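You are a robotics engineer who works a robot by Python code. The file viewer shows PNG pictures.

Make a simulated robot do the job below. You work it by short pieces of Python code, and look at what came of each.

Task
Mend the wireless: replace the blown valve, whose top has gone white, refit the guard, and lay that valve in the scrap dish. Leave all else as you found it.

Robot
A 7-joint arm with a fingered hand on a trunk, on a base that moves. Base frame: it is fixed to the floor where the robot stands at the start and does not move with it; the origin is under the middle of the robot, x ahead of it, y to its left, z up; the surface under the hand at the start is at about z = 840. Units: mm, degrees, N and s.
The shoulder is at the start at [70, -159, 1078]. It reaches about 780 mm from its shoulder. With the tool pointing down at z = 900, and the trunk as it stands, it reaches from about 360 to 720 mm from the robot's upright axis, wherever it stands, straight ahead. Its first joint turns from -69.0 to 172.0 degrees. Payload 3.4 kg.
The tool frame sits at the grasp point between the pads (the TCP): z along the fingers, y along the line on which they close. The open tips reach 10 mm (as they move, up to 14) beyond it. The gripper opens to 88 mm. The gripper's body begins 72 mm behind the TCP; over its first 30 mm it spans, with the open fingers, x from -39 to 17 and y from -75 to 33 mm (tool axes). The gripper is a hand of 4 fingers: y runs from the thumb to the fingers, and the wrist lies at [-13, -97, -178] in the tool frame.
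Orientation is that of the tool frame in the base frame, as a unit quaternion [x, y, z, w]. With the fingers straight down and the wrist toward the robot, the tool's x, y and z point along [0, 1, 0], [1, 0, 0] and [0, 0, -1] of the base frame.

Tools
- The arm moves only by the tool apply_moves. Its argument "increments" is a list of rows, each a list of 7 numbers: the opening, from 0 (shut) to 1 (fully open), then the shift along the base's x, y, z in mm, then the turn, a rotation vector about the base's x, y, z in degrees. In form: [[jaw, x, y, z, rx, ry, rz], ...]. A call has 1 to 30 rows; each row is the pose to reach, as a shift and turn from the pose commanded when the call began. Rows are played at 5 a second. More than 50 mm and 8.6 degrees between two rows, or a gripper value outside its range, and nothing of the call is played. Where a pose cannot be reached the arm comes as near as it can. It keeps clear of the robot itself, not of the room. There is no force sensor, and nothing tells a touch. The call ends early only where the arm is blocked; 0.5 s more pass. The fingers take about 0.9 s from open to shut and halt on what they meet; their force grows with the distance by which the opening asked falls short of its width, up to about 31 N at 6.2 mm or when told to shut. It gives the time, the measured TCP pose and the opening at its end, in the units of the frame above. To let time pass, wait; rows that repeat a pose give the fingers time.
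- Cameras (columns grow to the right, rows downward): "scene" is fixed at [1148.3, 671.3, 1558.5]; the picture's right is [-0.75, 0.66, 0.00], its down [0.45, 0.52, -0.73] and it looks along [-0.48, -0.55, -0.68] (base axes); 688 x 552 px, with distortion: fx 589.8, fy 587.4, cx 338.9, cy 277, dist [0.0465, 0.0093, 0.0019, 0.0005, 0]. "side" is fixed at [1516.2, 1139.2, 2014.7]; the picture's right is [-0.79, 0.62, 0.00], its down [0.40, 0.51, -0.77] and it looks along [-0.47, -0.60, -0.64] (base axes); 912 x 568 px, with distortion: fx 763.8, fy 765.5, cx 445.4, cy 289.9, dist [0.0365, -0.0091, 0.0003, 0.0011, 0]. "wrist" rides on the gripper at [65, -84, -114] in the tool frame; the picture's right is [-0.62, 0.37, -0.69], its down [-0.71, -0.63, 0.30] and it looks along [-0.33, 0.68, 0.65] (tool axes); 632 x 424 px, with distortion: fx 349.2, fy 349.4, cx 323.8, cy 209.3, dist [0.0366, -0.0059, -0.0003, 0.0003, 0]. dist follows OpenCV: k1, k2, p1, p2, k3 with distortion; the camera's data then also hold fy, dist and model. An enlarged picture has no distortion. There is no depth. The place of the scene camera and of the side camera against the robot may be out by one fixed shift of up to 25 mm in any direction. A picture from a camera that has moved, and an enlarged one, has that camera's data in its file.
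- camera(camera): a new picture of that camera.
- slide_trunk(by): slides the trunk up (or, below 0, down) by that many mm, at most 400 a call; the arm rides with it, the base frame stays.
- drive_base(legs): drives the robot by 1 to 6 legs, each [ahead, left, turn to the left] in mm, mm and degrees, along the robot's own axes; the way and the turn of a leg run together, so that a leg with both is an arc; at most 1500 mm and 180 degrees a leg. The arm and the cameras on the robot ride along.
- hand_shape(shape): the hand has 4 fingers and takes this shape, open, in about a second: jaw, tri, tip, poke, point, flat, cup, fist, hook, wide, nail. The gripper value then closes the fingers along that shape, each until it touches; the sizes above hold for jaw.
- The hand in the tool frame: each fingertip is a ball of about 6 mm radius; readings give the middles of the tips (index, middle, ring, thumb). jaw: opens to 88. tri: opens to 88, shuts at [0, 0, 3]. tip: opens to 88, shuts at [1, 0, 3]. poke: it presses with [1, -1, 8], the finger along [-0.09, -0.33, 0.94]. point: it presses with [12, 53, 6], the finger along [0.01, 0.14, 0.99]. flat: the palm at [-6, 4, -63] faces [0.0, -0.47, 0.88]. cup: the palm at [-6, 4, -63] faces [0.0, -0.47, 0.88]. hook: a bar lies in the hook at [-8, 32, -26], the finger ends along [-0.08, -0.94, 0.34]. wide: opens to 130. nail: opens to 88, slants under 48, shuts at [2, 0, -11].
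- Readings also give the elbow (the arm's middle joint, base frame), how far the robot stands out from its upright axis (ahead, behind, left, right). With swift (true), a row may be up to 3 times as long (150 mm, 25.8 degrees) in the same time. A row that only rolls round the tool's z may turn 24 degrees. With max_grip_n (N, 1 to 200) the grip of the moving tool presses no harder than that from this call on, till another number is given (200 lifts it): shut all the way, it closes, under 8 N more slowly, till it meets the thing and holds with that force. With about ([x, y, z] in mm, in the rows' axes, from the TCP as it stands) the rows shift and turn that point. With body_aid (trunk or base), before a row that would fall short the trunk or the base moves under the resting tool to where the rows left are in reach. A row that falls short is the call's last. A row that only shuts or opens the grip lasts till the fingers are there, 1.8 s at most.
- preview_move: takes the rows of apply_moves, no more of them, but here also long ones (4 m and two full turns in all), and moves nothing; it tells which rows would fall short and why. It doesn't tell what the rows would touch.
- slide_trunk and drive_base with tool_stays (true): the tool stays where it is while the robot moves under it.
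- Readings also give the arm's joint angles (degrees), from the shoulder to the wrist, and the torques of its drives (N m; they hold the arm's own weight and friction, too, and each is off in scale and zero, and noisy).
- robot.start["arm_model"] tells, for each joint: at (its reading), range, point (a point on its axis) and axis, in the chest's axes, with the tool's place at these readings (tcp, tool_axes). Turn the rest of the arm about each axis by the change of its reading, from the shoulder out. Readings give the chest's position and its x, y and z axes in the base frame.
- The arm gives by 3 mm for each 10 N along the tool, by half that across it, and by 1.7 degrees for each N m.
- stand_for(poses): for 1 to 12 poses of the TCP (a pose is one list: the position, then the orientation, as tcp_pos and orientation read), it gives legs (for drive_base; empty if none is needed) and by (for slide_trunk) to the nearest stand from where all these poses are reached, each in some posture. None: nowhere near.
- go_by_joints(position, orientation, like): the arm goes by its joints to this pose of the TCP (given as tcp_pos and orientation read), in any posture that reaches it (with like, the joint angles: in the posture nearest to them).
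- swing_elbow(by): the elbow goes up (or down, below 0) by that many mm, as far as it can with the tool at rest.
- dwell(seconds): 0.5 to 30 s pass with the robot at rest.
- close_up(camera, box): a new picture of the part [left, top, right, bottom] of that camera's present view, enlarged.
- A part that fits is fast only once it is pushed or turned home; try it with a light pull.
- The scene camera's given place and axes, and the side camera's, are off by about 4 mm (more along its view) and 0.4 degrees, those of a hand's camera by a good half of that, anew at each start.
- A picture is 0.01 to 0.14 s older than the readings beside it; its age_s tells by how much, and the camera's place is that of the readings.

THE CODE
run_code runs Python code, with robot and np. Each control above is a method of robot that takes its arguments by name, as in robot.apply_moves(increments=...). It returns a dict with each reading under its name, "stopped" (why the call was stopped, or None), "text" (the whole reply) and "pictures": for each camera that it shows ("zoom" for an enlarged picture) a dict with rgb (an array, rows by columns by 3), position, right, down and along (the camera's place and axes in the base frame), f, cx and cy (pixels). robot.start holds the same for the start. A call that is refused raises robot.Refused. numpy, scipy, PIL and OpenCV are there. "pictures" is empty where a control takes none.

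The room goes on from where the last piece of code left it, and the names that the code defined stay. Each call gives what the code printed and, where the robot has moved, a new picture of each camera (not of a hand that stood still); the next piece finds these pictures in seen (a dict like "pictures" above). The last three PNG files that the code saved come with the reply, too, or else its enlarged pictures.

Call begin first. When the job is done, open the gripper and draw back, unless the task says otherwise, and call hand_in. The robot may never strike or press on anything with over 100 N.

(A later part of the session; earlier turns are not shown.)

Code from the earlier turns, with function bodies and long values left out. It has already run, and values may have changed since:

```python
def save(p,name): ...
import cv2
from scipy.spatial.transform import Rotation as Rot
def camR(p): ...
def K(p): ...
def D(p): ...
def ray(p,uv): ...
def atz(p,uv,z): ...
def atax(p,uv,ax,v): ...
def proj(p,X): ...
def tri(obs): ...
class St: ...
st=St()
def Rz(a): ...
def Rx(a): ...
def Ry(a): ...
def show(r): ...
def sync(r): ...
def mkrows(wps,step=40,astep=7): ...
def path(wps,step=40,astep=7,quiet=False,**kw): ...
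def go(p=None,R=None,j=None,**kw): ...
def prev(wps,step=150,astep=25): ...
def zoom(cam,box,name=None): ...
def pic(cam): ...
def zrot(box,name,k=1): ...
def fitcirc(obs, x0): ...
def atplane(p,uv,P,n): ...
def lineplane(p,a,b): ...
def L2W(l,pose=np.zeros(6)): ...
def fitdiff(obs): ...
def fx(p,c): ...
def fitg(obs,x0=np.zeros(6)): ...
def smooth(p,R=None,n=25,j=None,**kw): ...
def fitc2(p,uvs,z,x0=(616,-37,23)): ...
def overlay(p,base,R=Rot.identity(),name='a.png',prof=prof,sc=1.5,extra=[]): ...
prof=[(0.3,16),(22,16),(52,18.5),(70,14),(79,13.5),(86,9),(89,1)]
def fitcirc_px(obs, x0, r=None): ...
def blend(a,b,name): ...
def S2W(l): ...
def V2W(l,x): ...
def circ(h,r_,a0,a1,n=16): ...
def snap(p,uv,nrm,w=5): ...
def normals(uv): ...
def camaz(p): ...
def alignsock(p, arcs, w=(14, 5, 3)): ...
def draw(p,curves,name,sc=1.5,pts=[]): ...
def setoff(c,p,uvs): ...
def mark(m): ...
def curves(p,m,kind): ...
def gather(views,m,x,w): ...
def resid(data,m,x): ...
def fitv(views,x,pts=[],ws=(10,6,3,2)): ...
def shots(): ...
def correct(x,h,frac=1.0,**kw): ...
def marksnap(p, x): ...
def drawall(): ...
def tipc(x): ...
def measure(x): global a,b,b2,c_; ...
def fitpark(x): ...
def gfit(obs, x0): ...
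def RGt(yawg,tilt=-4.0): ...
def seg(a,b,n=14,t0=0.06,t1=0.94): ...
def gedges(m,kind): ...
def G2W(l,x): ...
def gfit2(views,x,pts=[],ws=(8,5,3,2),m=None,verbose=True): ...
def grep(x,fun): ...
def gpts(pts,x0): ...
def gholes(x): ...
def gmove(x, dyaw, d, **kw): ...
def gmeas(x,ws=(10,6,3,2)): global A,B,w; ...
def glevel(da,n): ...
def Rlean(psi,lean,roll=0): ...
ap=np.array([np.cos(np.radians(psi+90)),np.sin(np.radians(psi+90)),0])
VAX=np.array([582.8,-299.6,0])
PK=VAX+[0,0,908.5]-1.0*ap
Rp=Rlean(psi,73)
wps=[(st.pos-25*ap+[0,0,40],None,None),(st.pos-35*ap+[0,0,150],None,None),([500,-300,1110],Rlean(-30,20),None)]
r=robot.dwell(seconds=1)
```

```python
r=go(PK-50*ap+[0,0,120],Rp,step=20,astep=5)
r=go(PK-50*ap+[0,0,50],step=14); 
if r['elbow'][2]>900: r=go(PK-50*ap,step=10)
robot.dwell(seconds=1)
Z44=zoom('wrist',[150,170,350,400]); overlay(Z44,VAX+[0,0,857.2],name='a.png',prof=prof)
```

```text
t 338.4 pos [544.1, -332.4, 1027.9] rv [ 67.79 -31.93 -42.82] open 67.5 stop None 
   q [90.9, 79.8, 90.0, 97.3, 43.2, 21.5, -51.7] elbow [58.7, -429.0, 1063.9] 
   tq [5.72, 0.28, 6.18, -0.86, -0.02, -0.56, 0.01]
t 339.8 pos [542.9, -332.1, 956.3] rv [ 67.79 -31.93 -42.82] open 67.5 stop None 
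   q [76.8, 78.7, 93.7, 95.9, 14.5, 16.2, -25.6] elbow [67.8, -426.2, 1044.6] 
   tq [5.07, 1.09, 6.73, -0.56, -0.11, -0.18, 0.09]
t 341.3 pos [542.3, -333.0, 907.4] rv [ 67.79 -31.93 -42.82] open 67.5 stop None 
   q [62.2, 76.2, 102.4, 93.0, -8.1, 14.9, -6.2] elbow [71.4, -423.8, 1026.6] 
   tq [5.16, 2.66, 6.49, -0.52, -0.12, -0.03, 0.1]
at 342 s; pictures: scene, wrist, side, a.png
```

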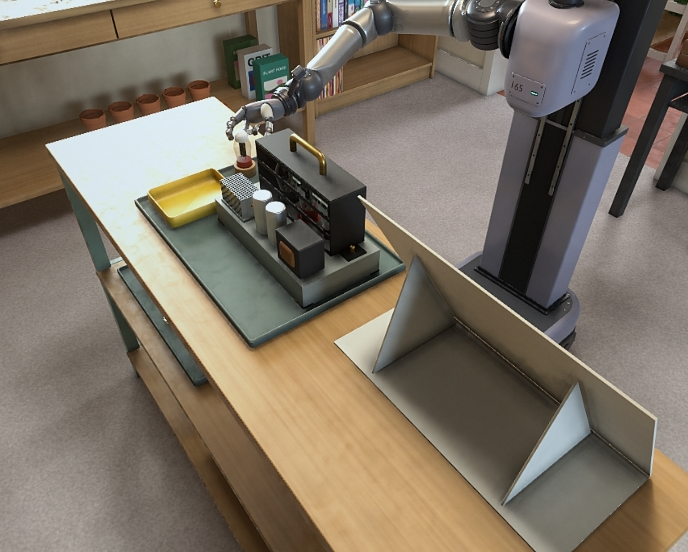

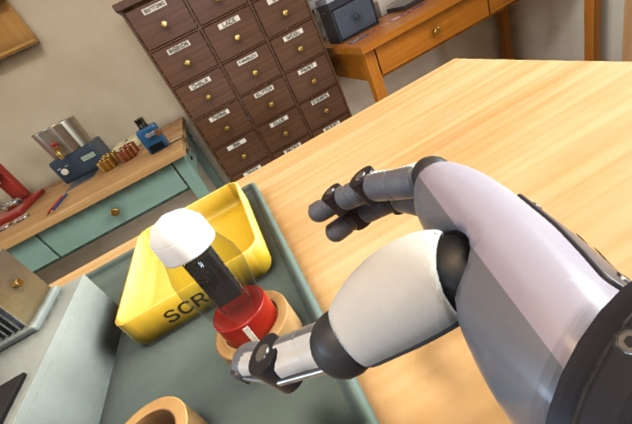

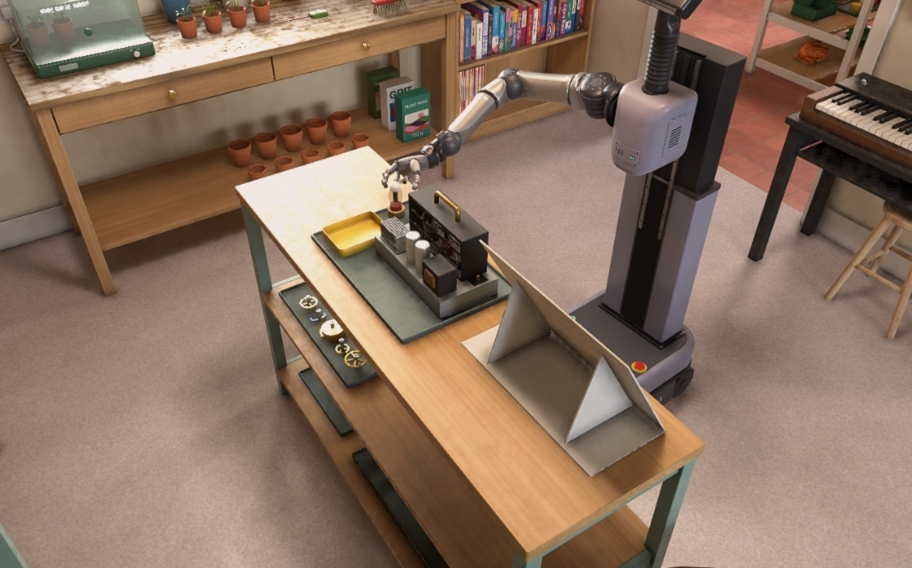

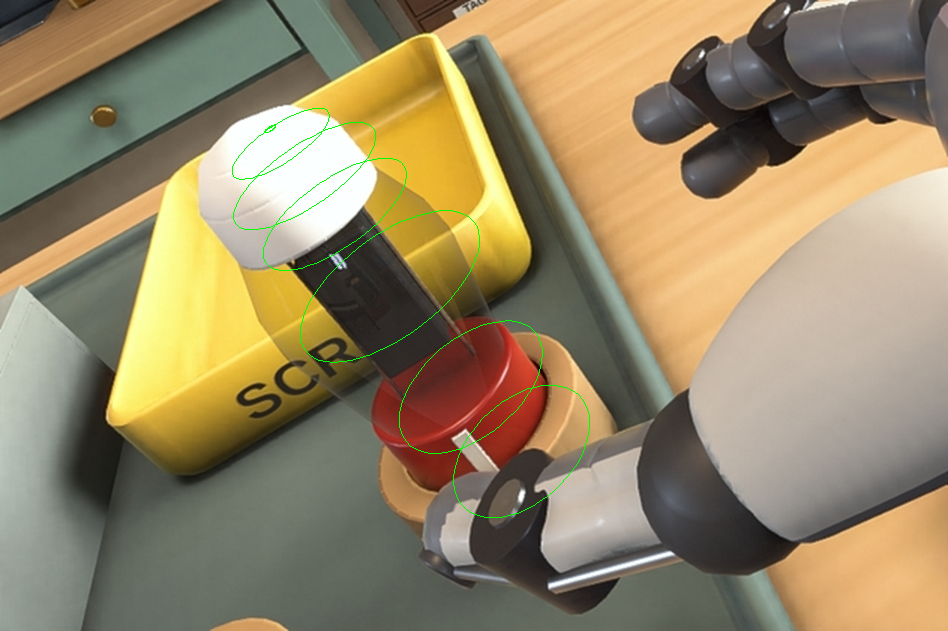

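```python
ZS44=zoom('scene',[215,110,275,180]); q=fx(ZS44,'scene')
overlay(q,VAX+[0,0,857.2],name='b.png',prof=prof)
print('base top',fitcirc_px([(Z44,[(248,277),(283,299),(340,243),(318,212),(318,280)])],[583,-300,879,16],r=15.9))
print('dome ring',fitcirc_px([(Z44,[(163,177),(195,173),(230,149),(251,120)])],[583,-300,925,14],r=13.8))
r=go(PK-15*ap,step=7); robot.dwell(seconds=1)
Z45=zoom('wrist',[190,170,390,380]); overlay(Z45,VAX+[0,0,857.2],name='a.png',prof=prof); ZS45=zoom('scene',[215,110,275,180],'c.png')
```

```text
base top (array([ 583.7 , -295.49,  882.77]), np.float64(0.55))
dome ring (array([ 587.15, -295.21,  928.  ]), np.float64(0.16))
t 343.8 pos [571.4, -309.7, 906.9] rv [ 67.79 -31.93 -42.82] open 67.5 stop None 
   q [66.5, 70.0, 100.0, 88.9, -1.8, 17.2, -12.8] elbow [94.6, -410.8, 1015.6] 
   tq [5.81, 1.97, 6.55, -0.31, -0.14, -0.08, 0.11]
at 345 s; pictures: scene, wrist, side, b.png, a.png, c.png
```

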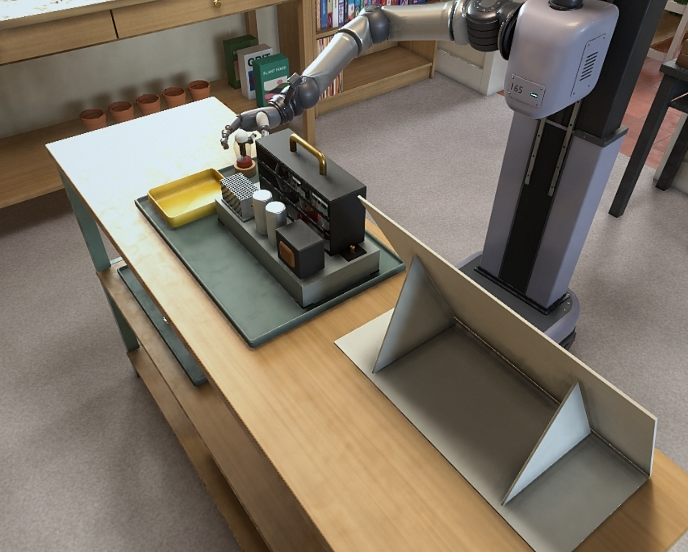

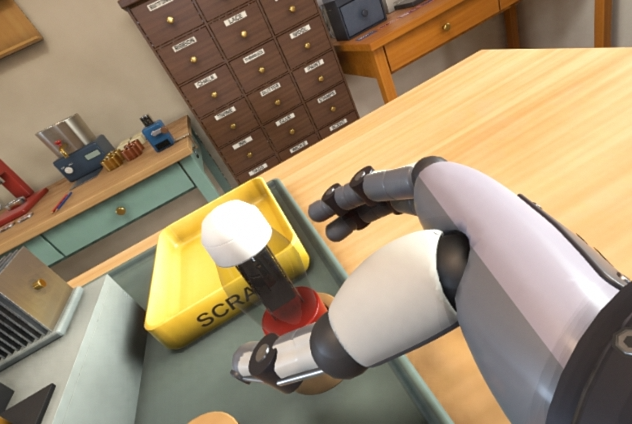

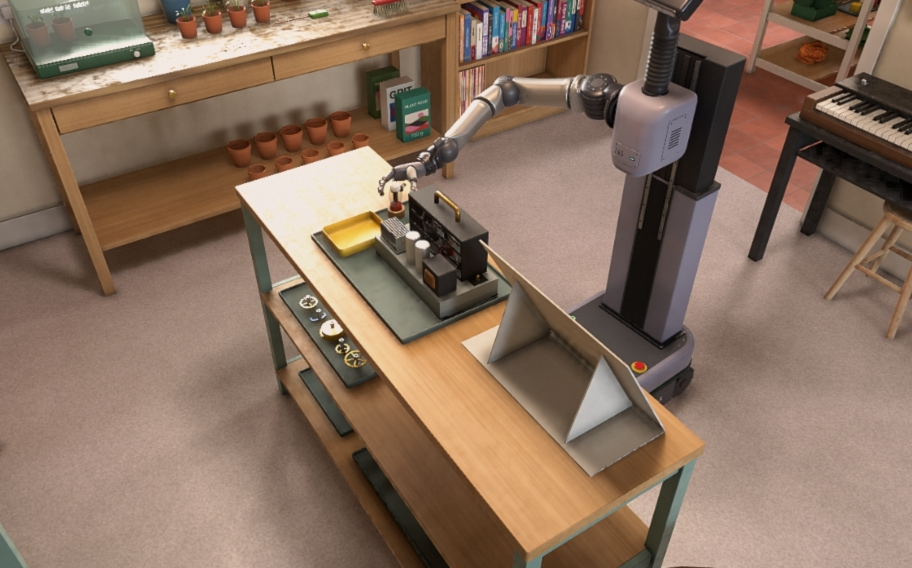

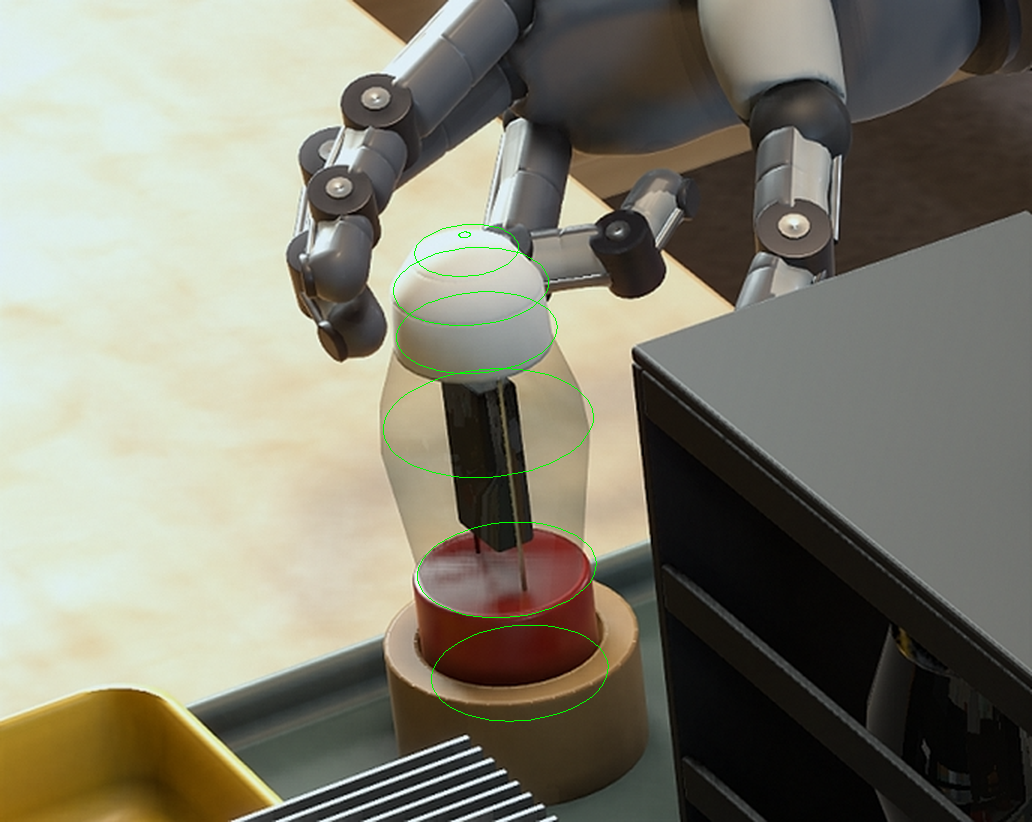

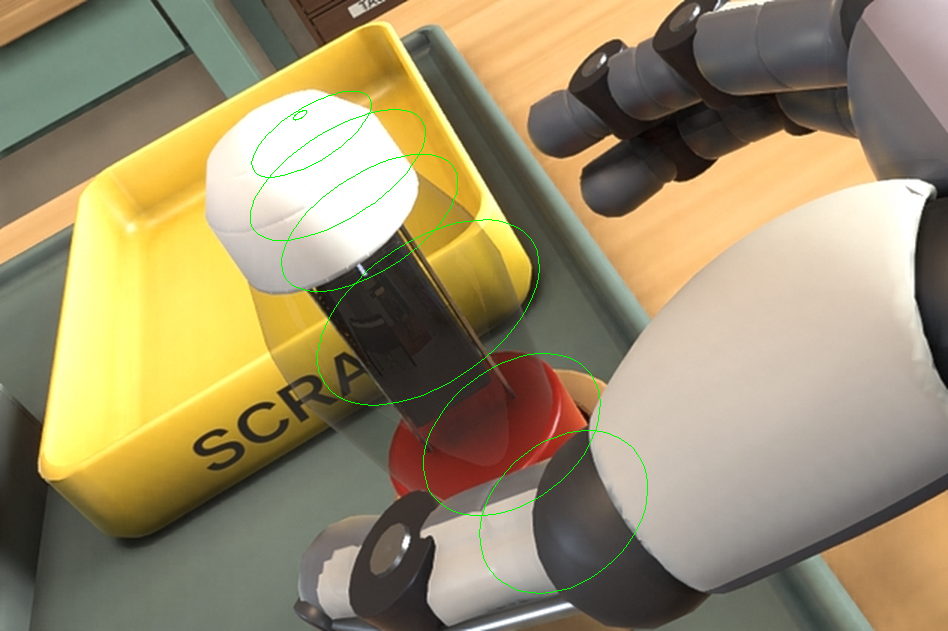

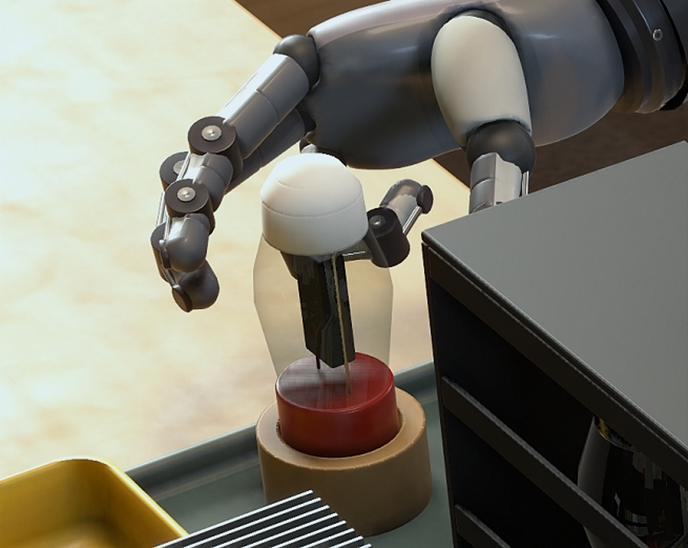

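```python
q=fx(ZS45,'scene'); r=st.last; ft=np.array(r['fingertips']); Rr=Rot.from_quat(r['orientation']); T=np.array(r['tcp_pos'])+Rr.apply(ft)
print(T); print('scene',proj(q,T[:2])); print('wrist',proj(Z45,T[[0,1,3]]))
print('index',tri([(q,(187,243)),(Z45,(375,82))]),'middle',tri([(q,(198,286)),(Z45,(409,123))]))
print('dome',tri([(q,(314,205)),(Z45,(212,130))]))
print('base top',fitcirc_px([(Z45,[(259,310),(275,275),(350,236),(372,258)]),(q,[(276,384),(335,412),(394,376),(360,354)])],[583,-300,879,16],r=15.9))
```

```text
[[ 599.91 -335.75  912.92]
 [ 596.95 -338.7   898.4 ]
 [ 528.26 -337.22  900.44]
 [ 547.63 -277.31  905.82]]
scene [[194.19 238.3 ]
 [204.41 278.  ]]
wrist [[379.27  79.36]
 [414.94 120.1 ]
 [245.34 381.15]]
index (array([ 602.19, -335.24,  912.1 ]), [0.56, 0.56]) middle (array([ 599.58, -337.7 ,  897.15]), [0.32, 0.32])
dome (array([ 585.09, -295.89,  934.  ]), [0.58, 0.58])
base top (array([ 585.73, -295.33,  881.42]), np.float64(1.23))
at 345 s; pictures: none, as the robot has not moved
```

```python
PK=np.array([581.2,-297.6,910.3])
r=go(PK,step=5); r=go(j=0.52,quiet=True); robot.dwell(seconds=0.5); Wv0=pic('wrist')
r=go(j=0.0,max_grip_n=14); print(r['fingertips']); r=robot.dwell(seconds=1); print(r['fingertips'],r['opening'])
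Wv1=pic('wrist'); zoom('scene',[215,110,275,180],'a.png')
r=go(PK+[0,0,14],step=2); r=robot.dwell(seconds=1); print(r['fingertips'],r['opening'])
Wv2=pic('wrist'); zoom('scene',[215,105,275,175],'b.png'); blend(Wv1,Wv2,'c.png')
```

```text
t 346.1 pos [581.6, -297.6, 908.5] rv [ 67.79 -31.93 -42.82] open 67.5 stop None 
   q [68.3, 67.5, 98.7, 87.6, -0.3, 18.3, -14.1] elbow [107.2, -405.8, 1016.7] 
   tq [6.47, 2.13, 6.22, -0.36, -0.1, -0.18, 0.07]
t 349.5 pos [581.5, -297.8, 908.2] rv [ 67.79 -31.93 -42.82] open 31.6 stop None 
   q [68.2, 67.6, 98.7, 87.6, -0.3, 18.3, -14.1] elbow [107.2, -405.8, 1016.7] 
   tq [6.29, 1.81, 6.54, -0.21, -0.09, -0.08, 0.07]
[[7.1, 19.8, 3.3], [-8.5, 19.6, 2.7], [-21.3, -5.3, -47.9], [-0.3, -22.0, 2.2]]
[[7.1, 19.8, 3.3], [-7.6, 20.5, 3.7], [-20.7, -6.0, -52.6], [-0.3, -22.0, 2.2]] 28.7
t 352.3 pos [581.7, -297.2, 923.0] rv [ 67.79 -31.93 -42.82] open 28.7 stop None 
   q [72.1, 68.4, 96.0, 88.9, 4.1, 19.0, -17.1] elbow [108.7, -408.3, 1024.1] 
   tq [6.9, 1.88, 6.09, -0.01, -0.03, -0.1, 0.03]
[[6.8, 19.2, 4.1], [-7.6, 20.5, 3.7], [-20.6, -3.9, -54.9], [-0.3, -22.0, 2.2]] 28.7
at 353 s; pictures: scene, wrist, side, a.png, b.png, c.png
```

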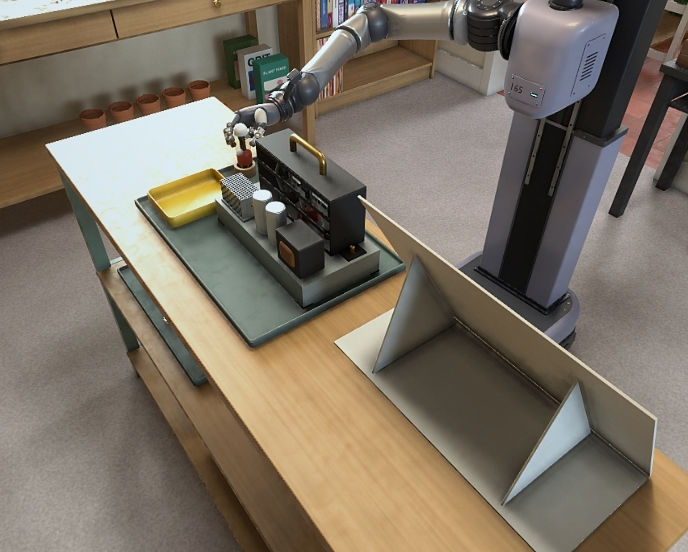

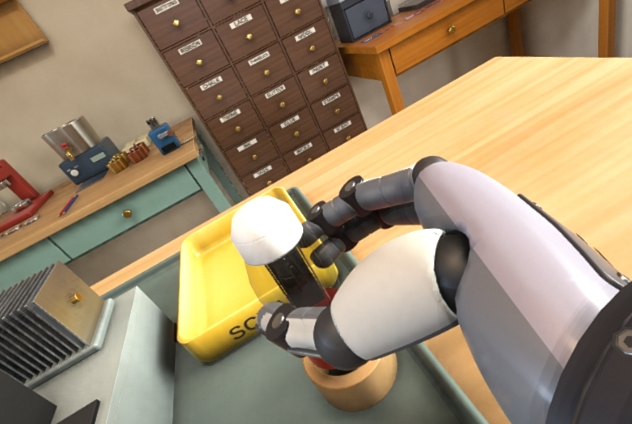

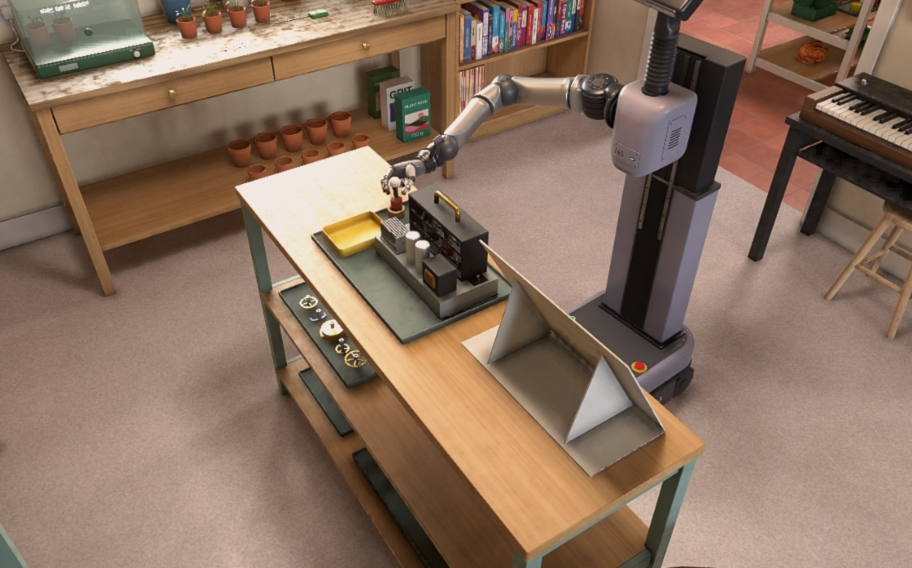

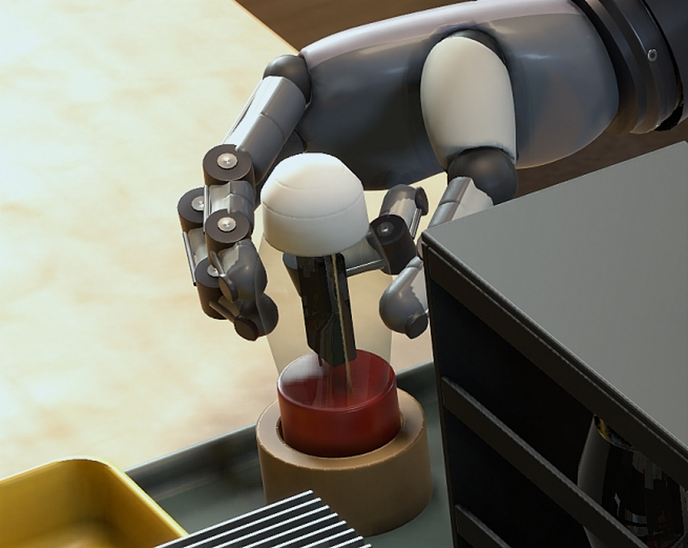

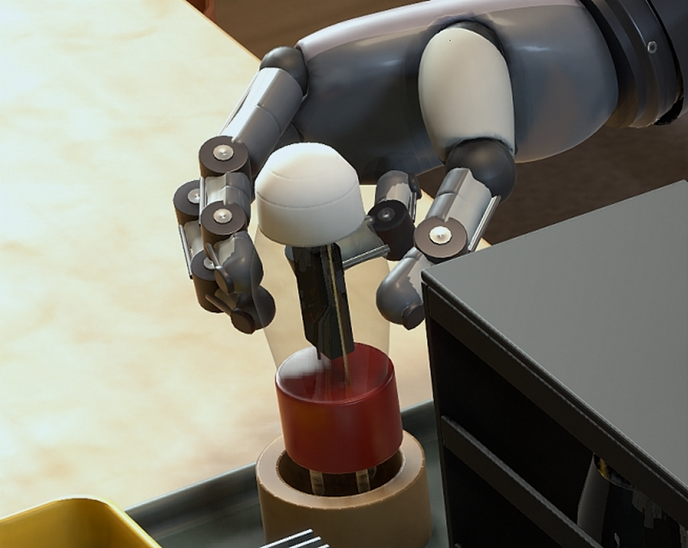

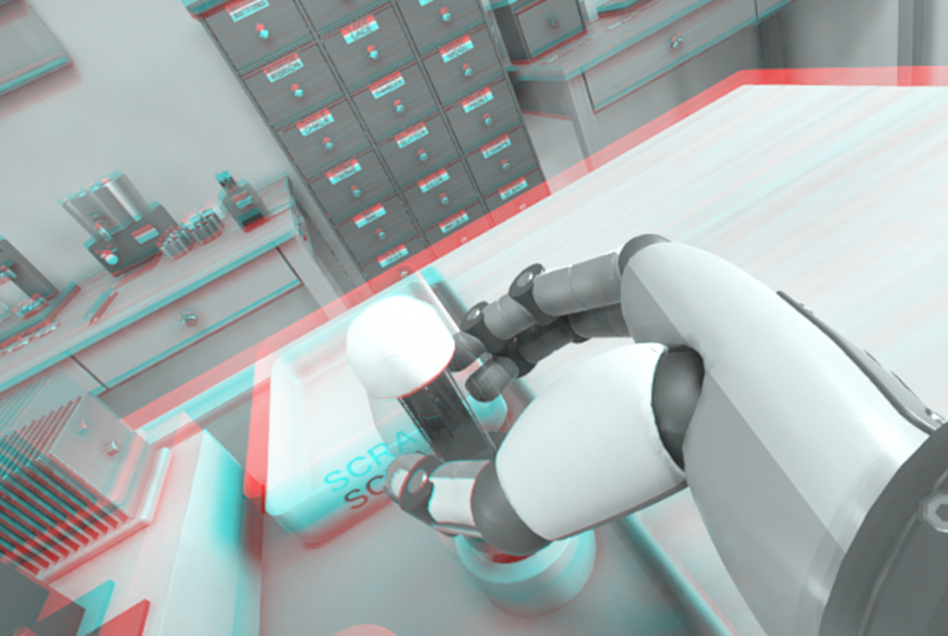

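```python
r=go(PK+[0,0,50],step=6)
r=robot.drive_base(legs=[[100,0,0]]); show(r); print(r['robot x, y, heading']); r=robot.dwell(seconds=0.5); sync(r)
prev([([720,-278,950],Rlean(-52,45,5),None)],step=10,astep=3)
r=smooth([720,-278,950],Rlean(-52,45,5),n=14)
Wv3=pic('wrist'); blend(Wv2,Wv3,'c.png')
```

```text
t 354.9 pos [581.9, -298.3, 959.2] rv [ 67.84 -31.78 -42.94] open 28.7 stop None 
   q [81.9, 69.8, 89.9, 90.6, 15.7, 20.0, -25.6] elbow [105.8, -409.3, 1044.2] 
   tq [6.9, 1.15, 6.49, -0.4, -0.05, -0.25, 0.06]
t 356.6 pos [682.1, -298.7, 960.1] rv [ 67.98 -31.76 -42.91] open 28.7 stop None 
   q [81.9, 69.8, 89.9, 90.6, 15.7, 20.0, -25.6] elbow [206.5, -409.1, 1040.4] 
   tq [6.48, 1.26, 6.7, -0.31, -0.1, -0.25, 0.08]
[11.4, -0.7, 0.3]
every row is in reach
fingertips at the last pose, as now bent (base frame): [[739.0, -287.0, 951.0], [730.0, -294.0, 941.0], [678.0, -311.0, 974.0], [706.0, -260.0, 950.0]]
t 360.8 pos [720.2, -277.5, 949.3] rv [ 43.44 -16.02 -47.38] open 28.7 stop None 
   q [105.7, 51.7, 67.4, 72.4, 72.0, 36.3, -79.4] elbow [274.5, -359.4, 1100.3] 
   tq [8.81, -0.92, 5.55, -1.41, -0.15, -0.63, 0.12]
at 361 s; pictures: scene, wrist, side, c.png
```

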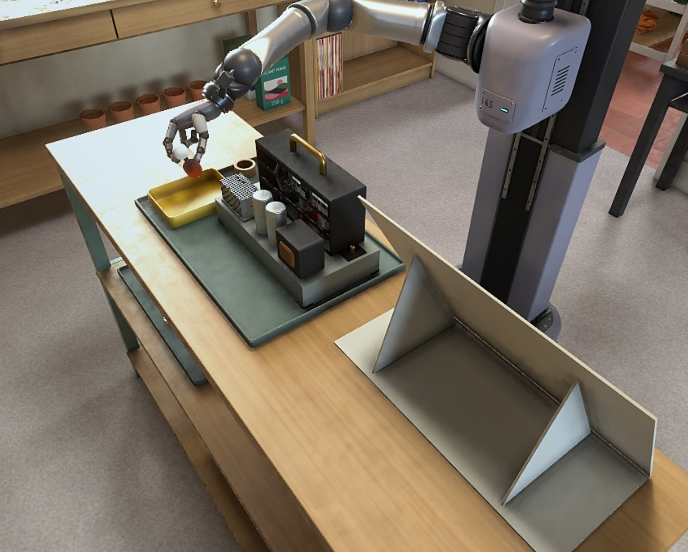

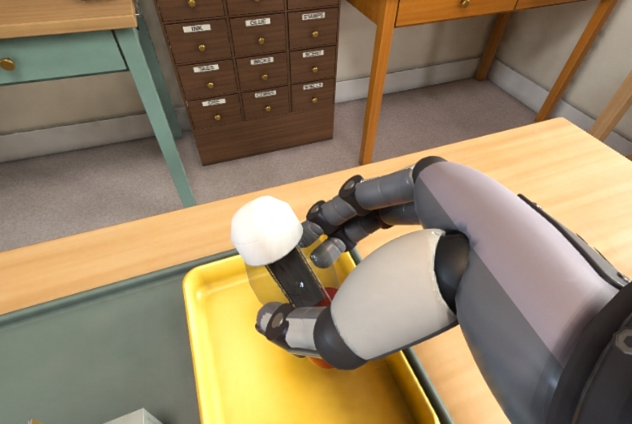

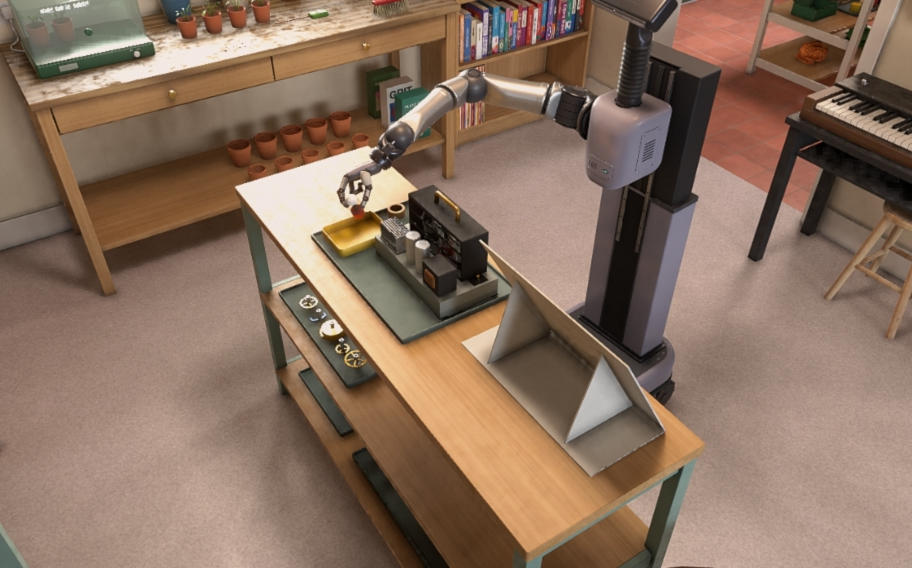

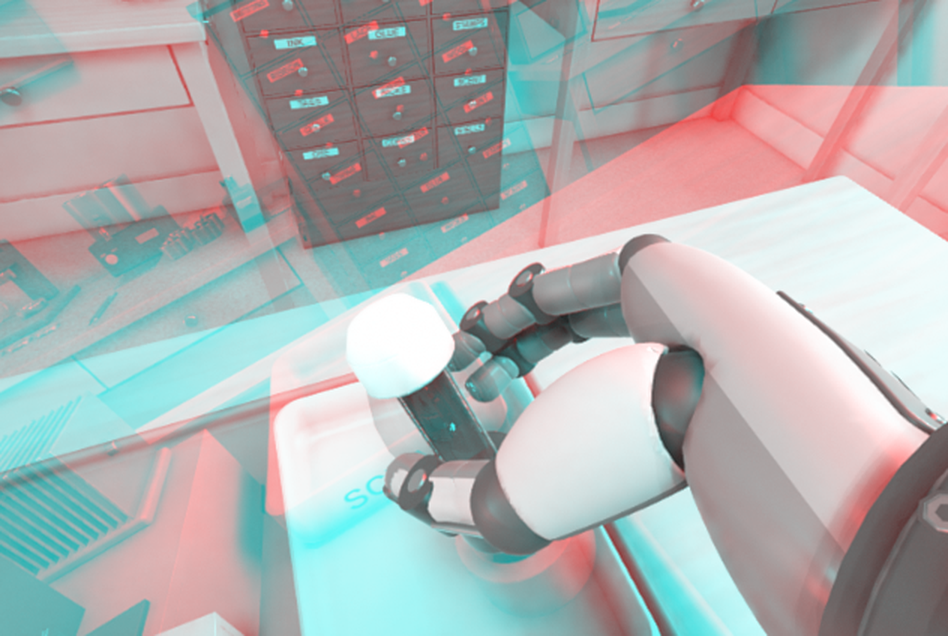

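```python
r=robot.drive_base(legs=[[110,0,0]],tool_stays=True); show(r); print(r['robot x, y, heading']); r=robot.dwell(seconds=0.5); sync(r)
RL=Rlean(-53,-8,10); PLay=np.array([735,-267,867.])
print('wrist',PLay+RL.apply([-13,-97,-178]),'camera',PLay+RL.apply([65,-84,-114]))
prev([([735,-269,935],RL,None),(PLay,None,None),(PLay+[0,0,120],None,None)],step=12,astep=5)
```

```text
t 363.9 pos [720.8, -278.0, 949.1] rv [ 43.56 -15.95 -47.33] open 28.7 stop None 
   q [114.4, 74.1, 64.4, 105.9, 56.8, 45.6, -66.8] elbow [291.4, -420.3, 1088.9] 
   tq [5.73, -2.66, 6.64, -1.19, -0.2, -0.53, 0.14]
[127.0, 1.2, 0.0]
wrist [ 707.19 -207.05 1059.08] camera [ 762.63 -167.38  983.57]
every row is in reach
fingertips at the last pose, as now bent (base frame): [[750.0, -279.0, 980.0], [739.0, -288.0, 982.0], [726.0, -280.0, 1044.0], [721.0, -249.0, 989.0]]
at 364 s; pictures: scene, wrist, side
```

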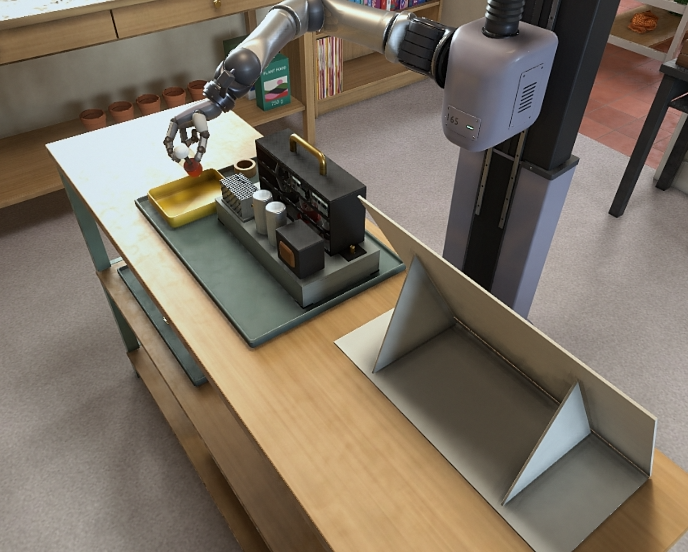

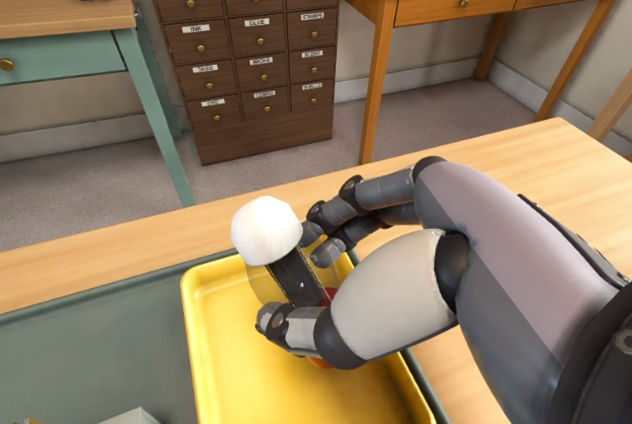

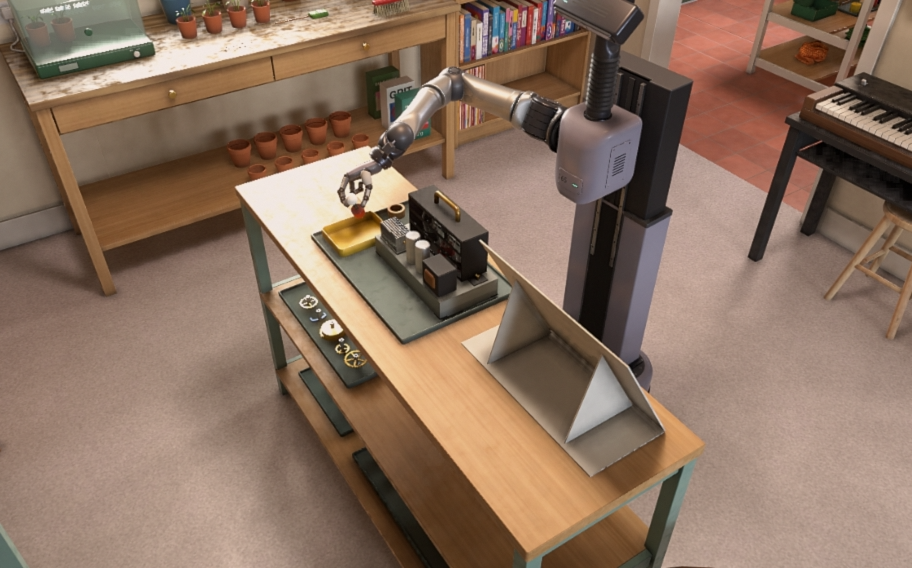

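```python
r=smooth([735,-269,935],RL,n=22)
r=smooth([735,-267,900],RL,n=8); print(r['fingertips'])
Wv4=pic('wrist'); blend(Wv2,Wv4,'c.png'); zoom('scene',[130,70,290,240],'a.png'); zoom('side',[305,120,445,270],'b.png');
```

```text
t 369.1 pos [732.2, -270.1, 936.9] rv [ -2.7   12.97 -53.67] open 28.7 stop None 
   q [113.2, 34.3, 60.2, 62.7, 86.1, 85.9, -104.2] elbow [425.6, -297.0, 1144.1] 
   tq [8.83, -1.33, 4.14, -2.35, -0.19, -0.01, 0.02]
t 371.1 pos [733.1, -266.7, 899.9] rv [ -2.7   12.97 -53.67] open 28.7 stop None 
   q [110.2, 34.7, 59.1, 64.7, 84.9, 82.6, -101.0] elbow [425.8, -296.6, 1127.8] 
   tq [9.21, -0.69, 4.37, -1.92, -0.2, -0.11, 0.13]
[[8.2, 20.1, 3.1], [-6.8, 19.2, 2.7], [-20.6, -3.9, -54.9], [1.0, -22.3, 1.7]]
at 371 s; pictures: scene, wrist, side, c.png, a.png, b.png
```

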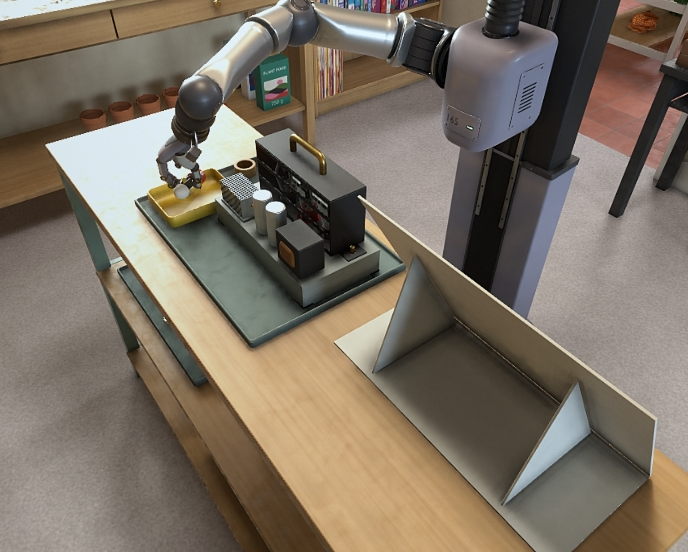

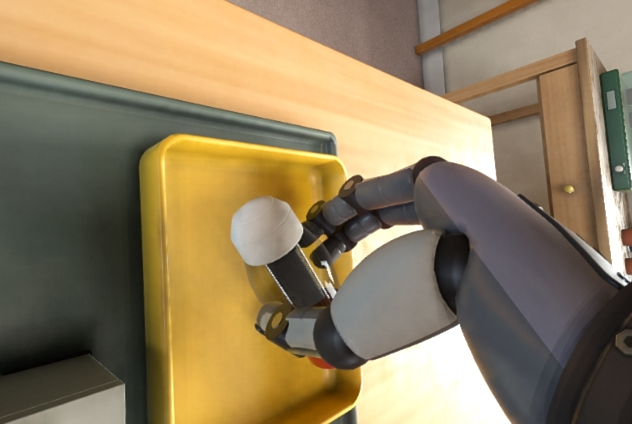

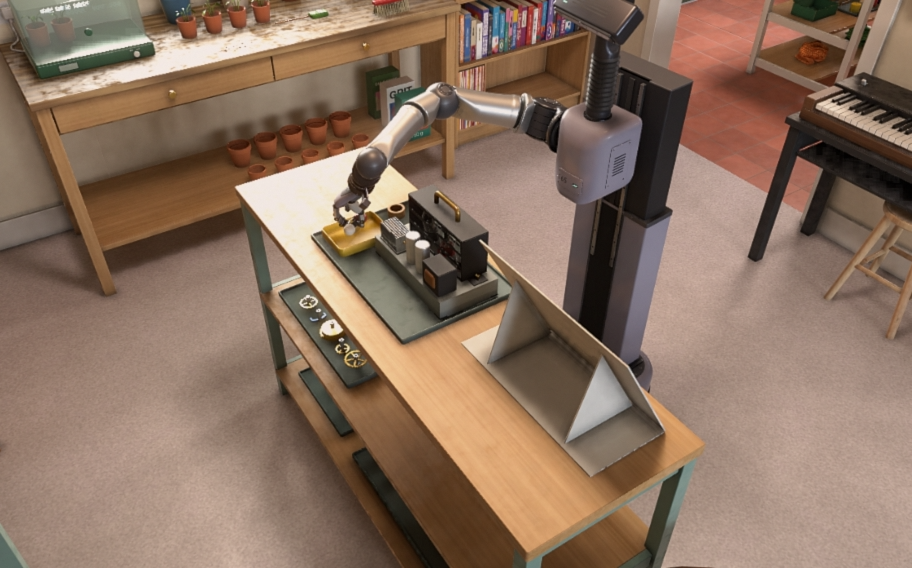

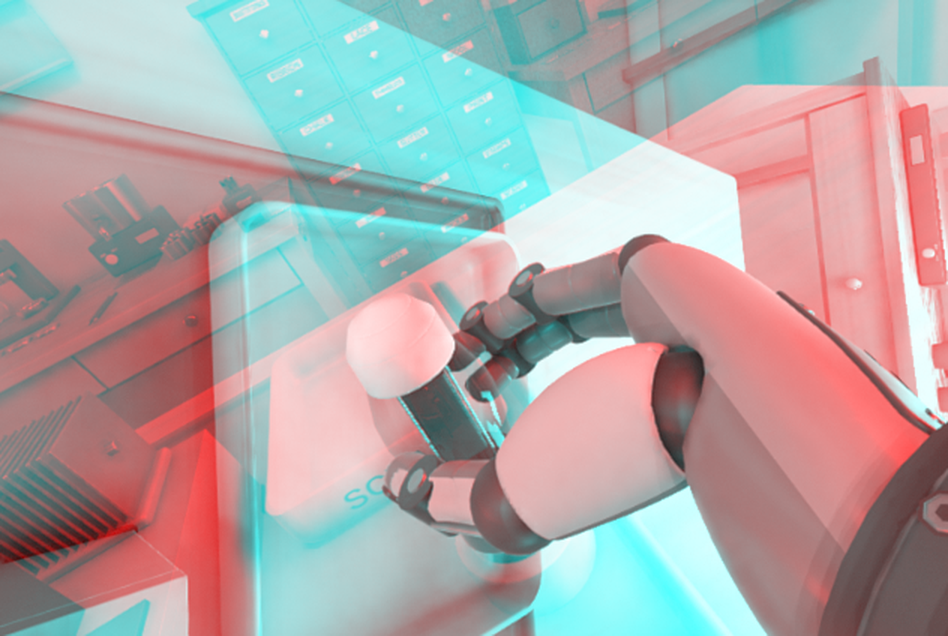

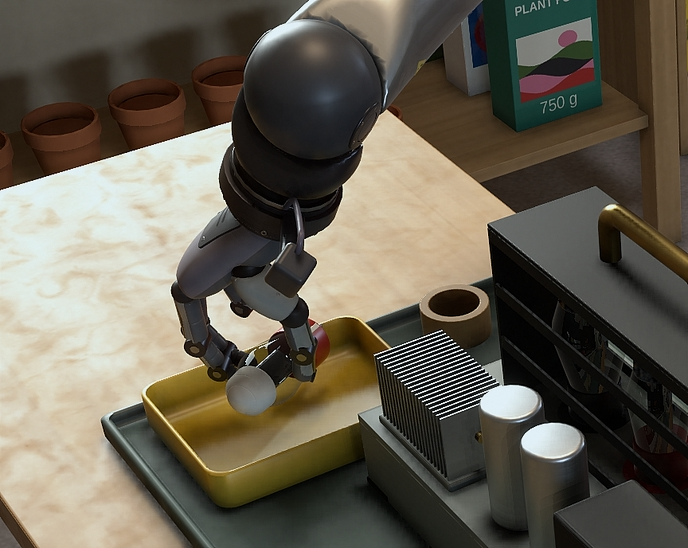

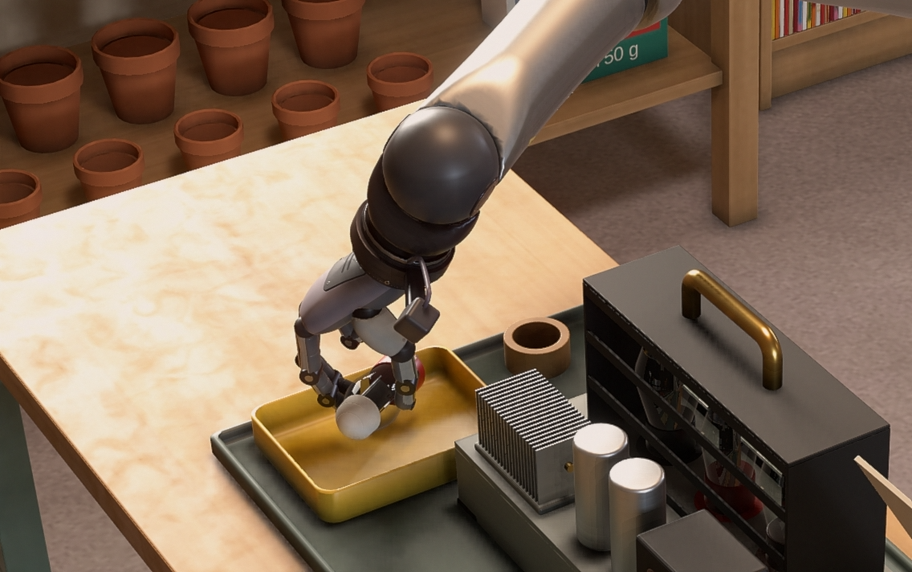

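```python
def domec(p):
    g=p['rgb'].astype(int); m=((g.min(2)>0.72*g.max(2))&(g.min(2)>110)).astype(np.uint8); m[:180]=0; m[285:]=0; m[:,:215]=0; m[:,310:]=0
    m=cv2.morphologyEx(m,cv2.MORPH_OPEN,np.ones((7,7),np.uint8)); ys,xs=np.nonzero(m); return np.round([xs.mean(),ys.mean(),len(xs)],1)
print(domec(Wv4))
for z in (880,875,871):
    r=go([735,-267,z],step=3,quiet=True); w=pic('wrist'); print(z,r['tcp_pos'],r['joint torques'],domec(w))
blend(Wv4,w,'c.png'); zoom('scene',[140,145,230,232],'a.png'); zoom('side',[315,190,395,262],'b.png');
```

```text
[ 264.6  230.9 3630. ]
880 [733.2, -267.1, 880.0] [9.49, -0.61, 4.36, -1.95, -0.23, 0.0, 0.13] [ 265.1  232.2 3483. ]
875 [732.1, -266.7, 876.1] [9.31, -0.69, 4.41, -2.09, -0.14, -0.09, 0.06] [ 265.1  233.1 3238. ]
871 [733.4, -266.7, 872.1] [8.36, -0.99, 3.79, -2.27, -0.14, -0.14, 0.09] [ 264.7  233.  2309. ]
at 375 s; pictures: scene, wrist, side, c.png, a.png, b.png
```

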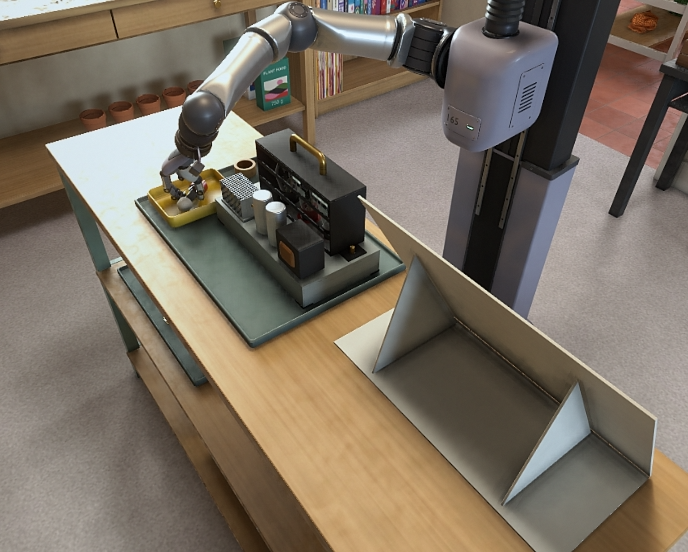

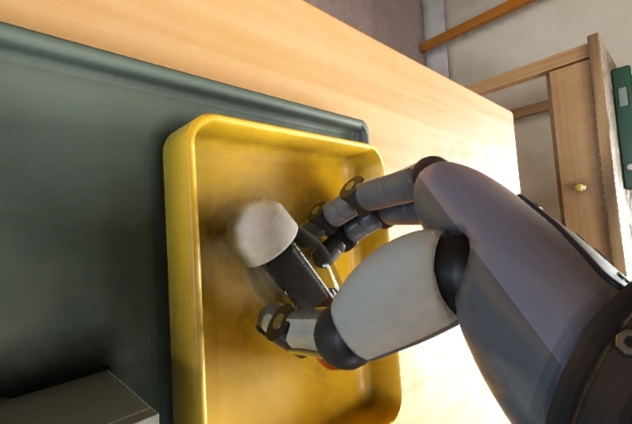

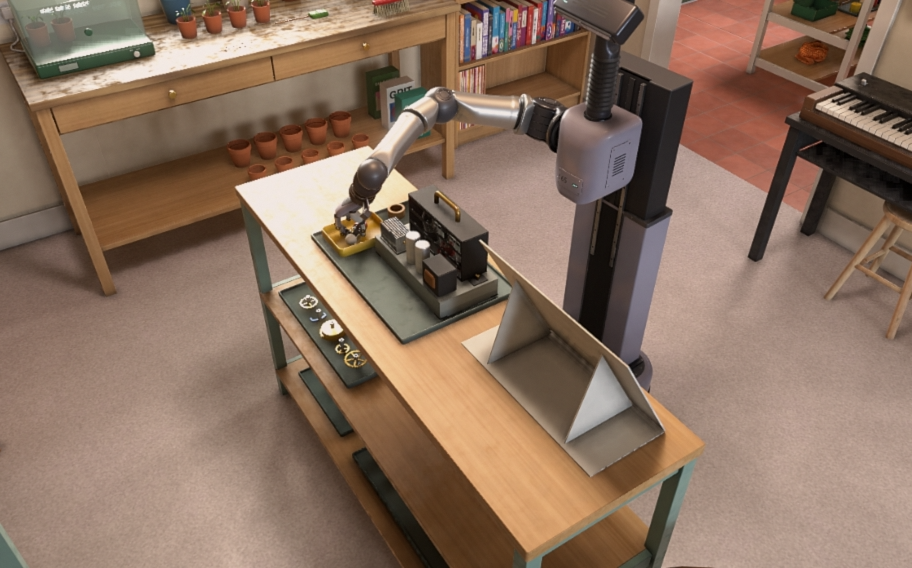

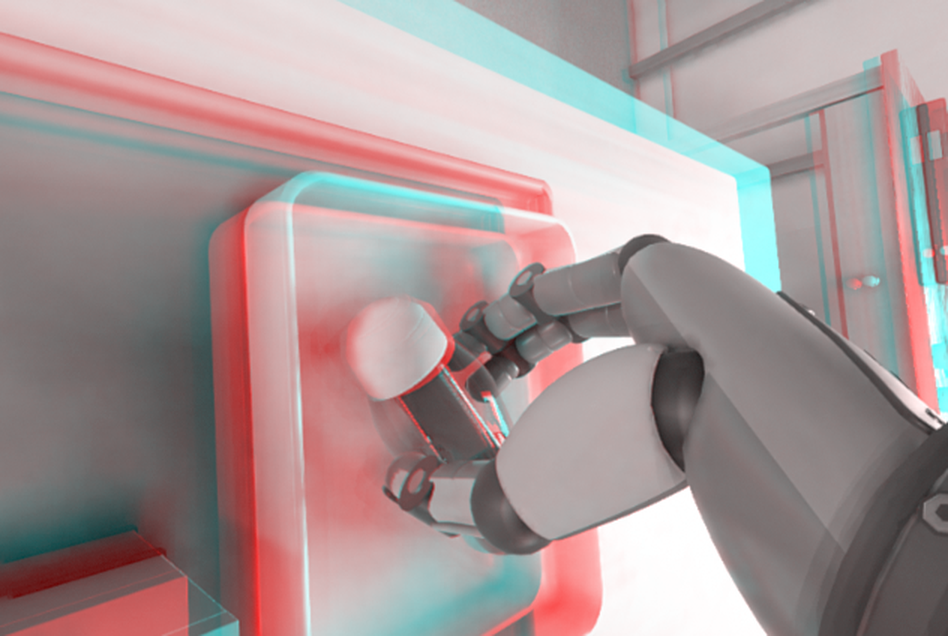

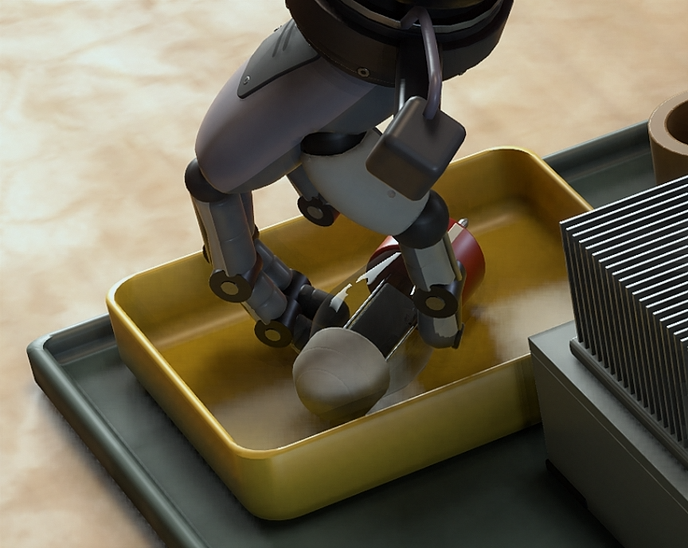

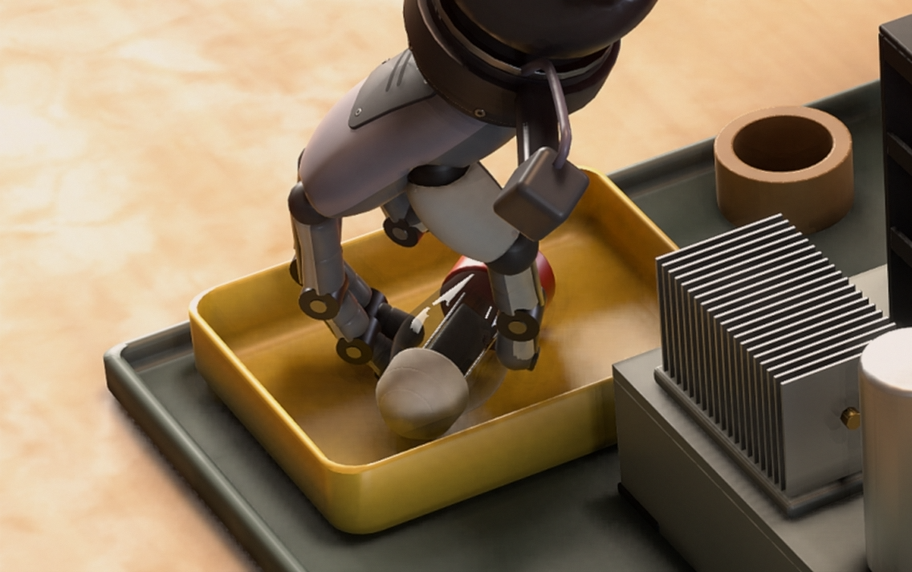

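```python
r=go([735.5,-266.7,867],step=1); print(r['joint torques'])
r=path([(None,None,0.3),(None,None,0.38),(None,None,0.44),(None,None,0.5),(None,None,0.58),(None,None,0.58)]); robot.dwell(seconds=1)
zoom('scene',[140,145,230,232],'a.png')
r=go([735,-267,905],step=5)
r=go([725,-285,1010],step=15); robot.dwell(seconds=2)
zoom('scene',[140,145,230,232],'b.png');
```

```text
t 375.8 pos [734.4, -266.4, 870.7] rv [ -2.78  12.88 -53.56] open 29.0 stop None 
   q [107.3, 34.6, 58.2, 64.9, 84.0, 79.5, -99.2] elbow [430.9, -295.7, 1118.9] 
   tq [6.86, -0.6, 3.03, -1.56, 0.11, -0.22, 0.11]
[6.86, -0.6, 3.03, -1.56, 0.11, -0.22, 0.11]
t 378.6 pos [731.9, -267.9, 869.0] rv [ -2.78  12.54 -53.46] open 53.2 stop None 
   q [107.2, 34.7, 58.0, 65.3, 83.7, 79.3, -98.7] elbow [429.1, -295.8, 1114.9] 
   tq [7.54, -0.47, 3.21, -1.72, -0.01, -0.08, 0.1]
t 381.7 pos [733.4, -267.1, 906.2] rv [ -2.69  12.97 -53.56] open 51.7 stop None 
   q [110.8, 34.6, 58.9, 64.5, 85.4, 82.9, -101.4] elbow [426.1, -295.3, 1131.8] 
   tq [9.18, -1.11, 4.38, -2.25, -0.15, -0.05, 0.03]
t 383.8 pos [722.4, -284.4, 1011.0] rv [ -2.69  12.97 -53.56] open 51.7 stop None 
   q [120.5, 34.4, 60.8, 59.5, 88.5, 92.2, -110.8] elbow [410.9, -297.4, 1170.4] 
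   tq [8.78, -1.84, 4.08, -2.28, -0.15, -0.06, 0.04]
at 386 s; pictures: scene, wrist, side, a.png, b.png
```

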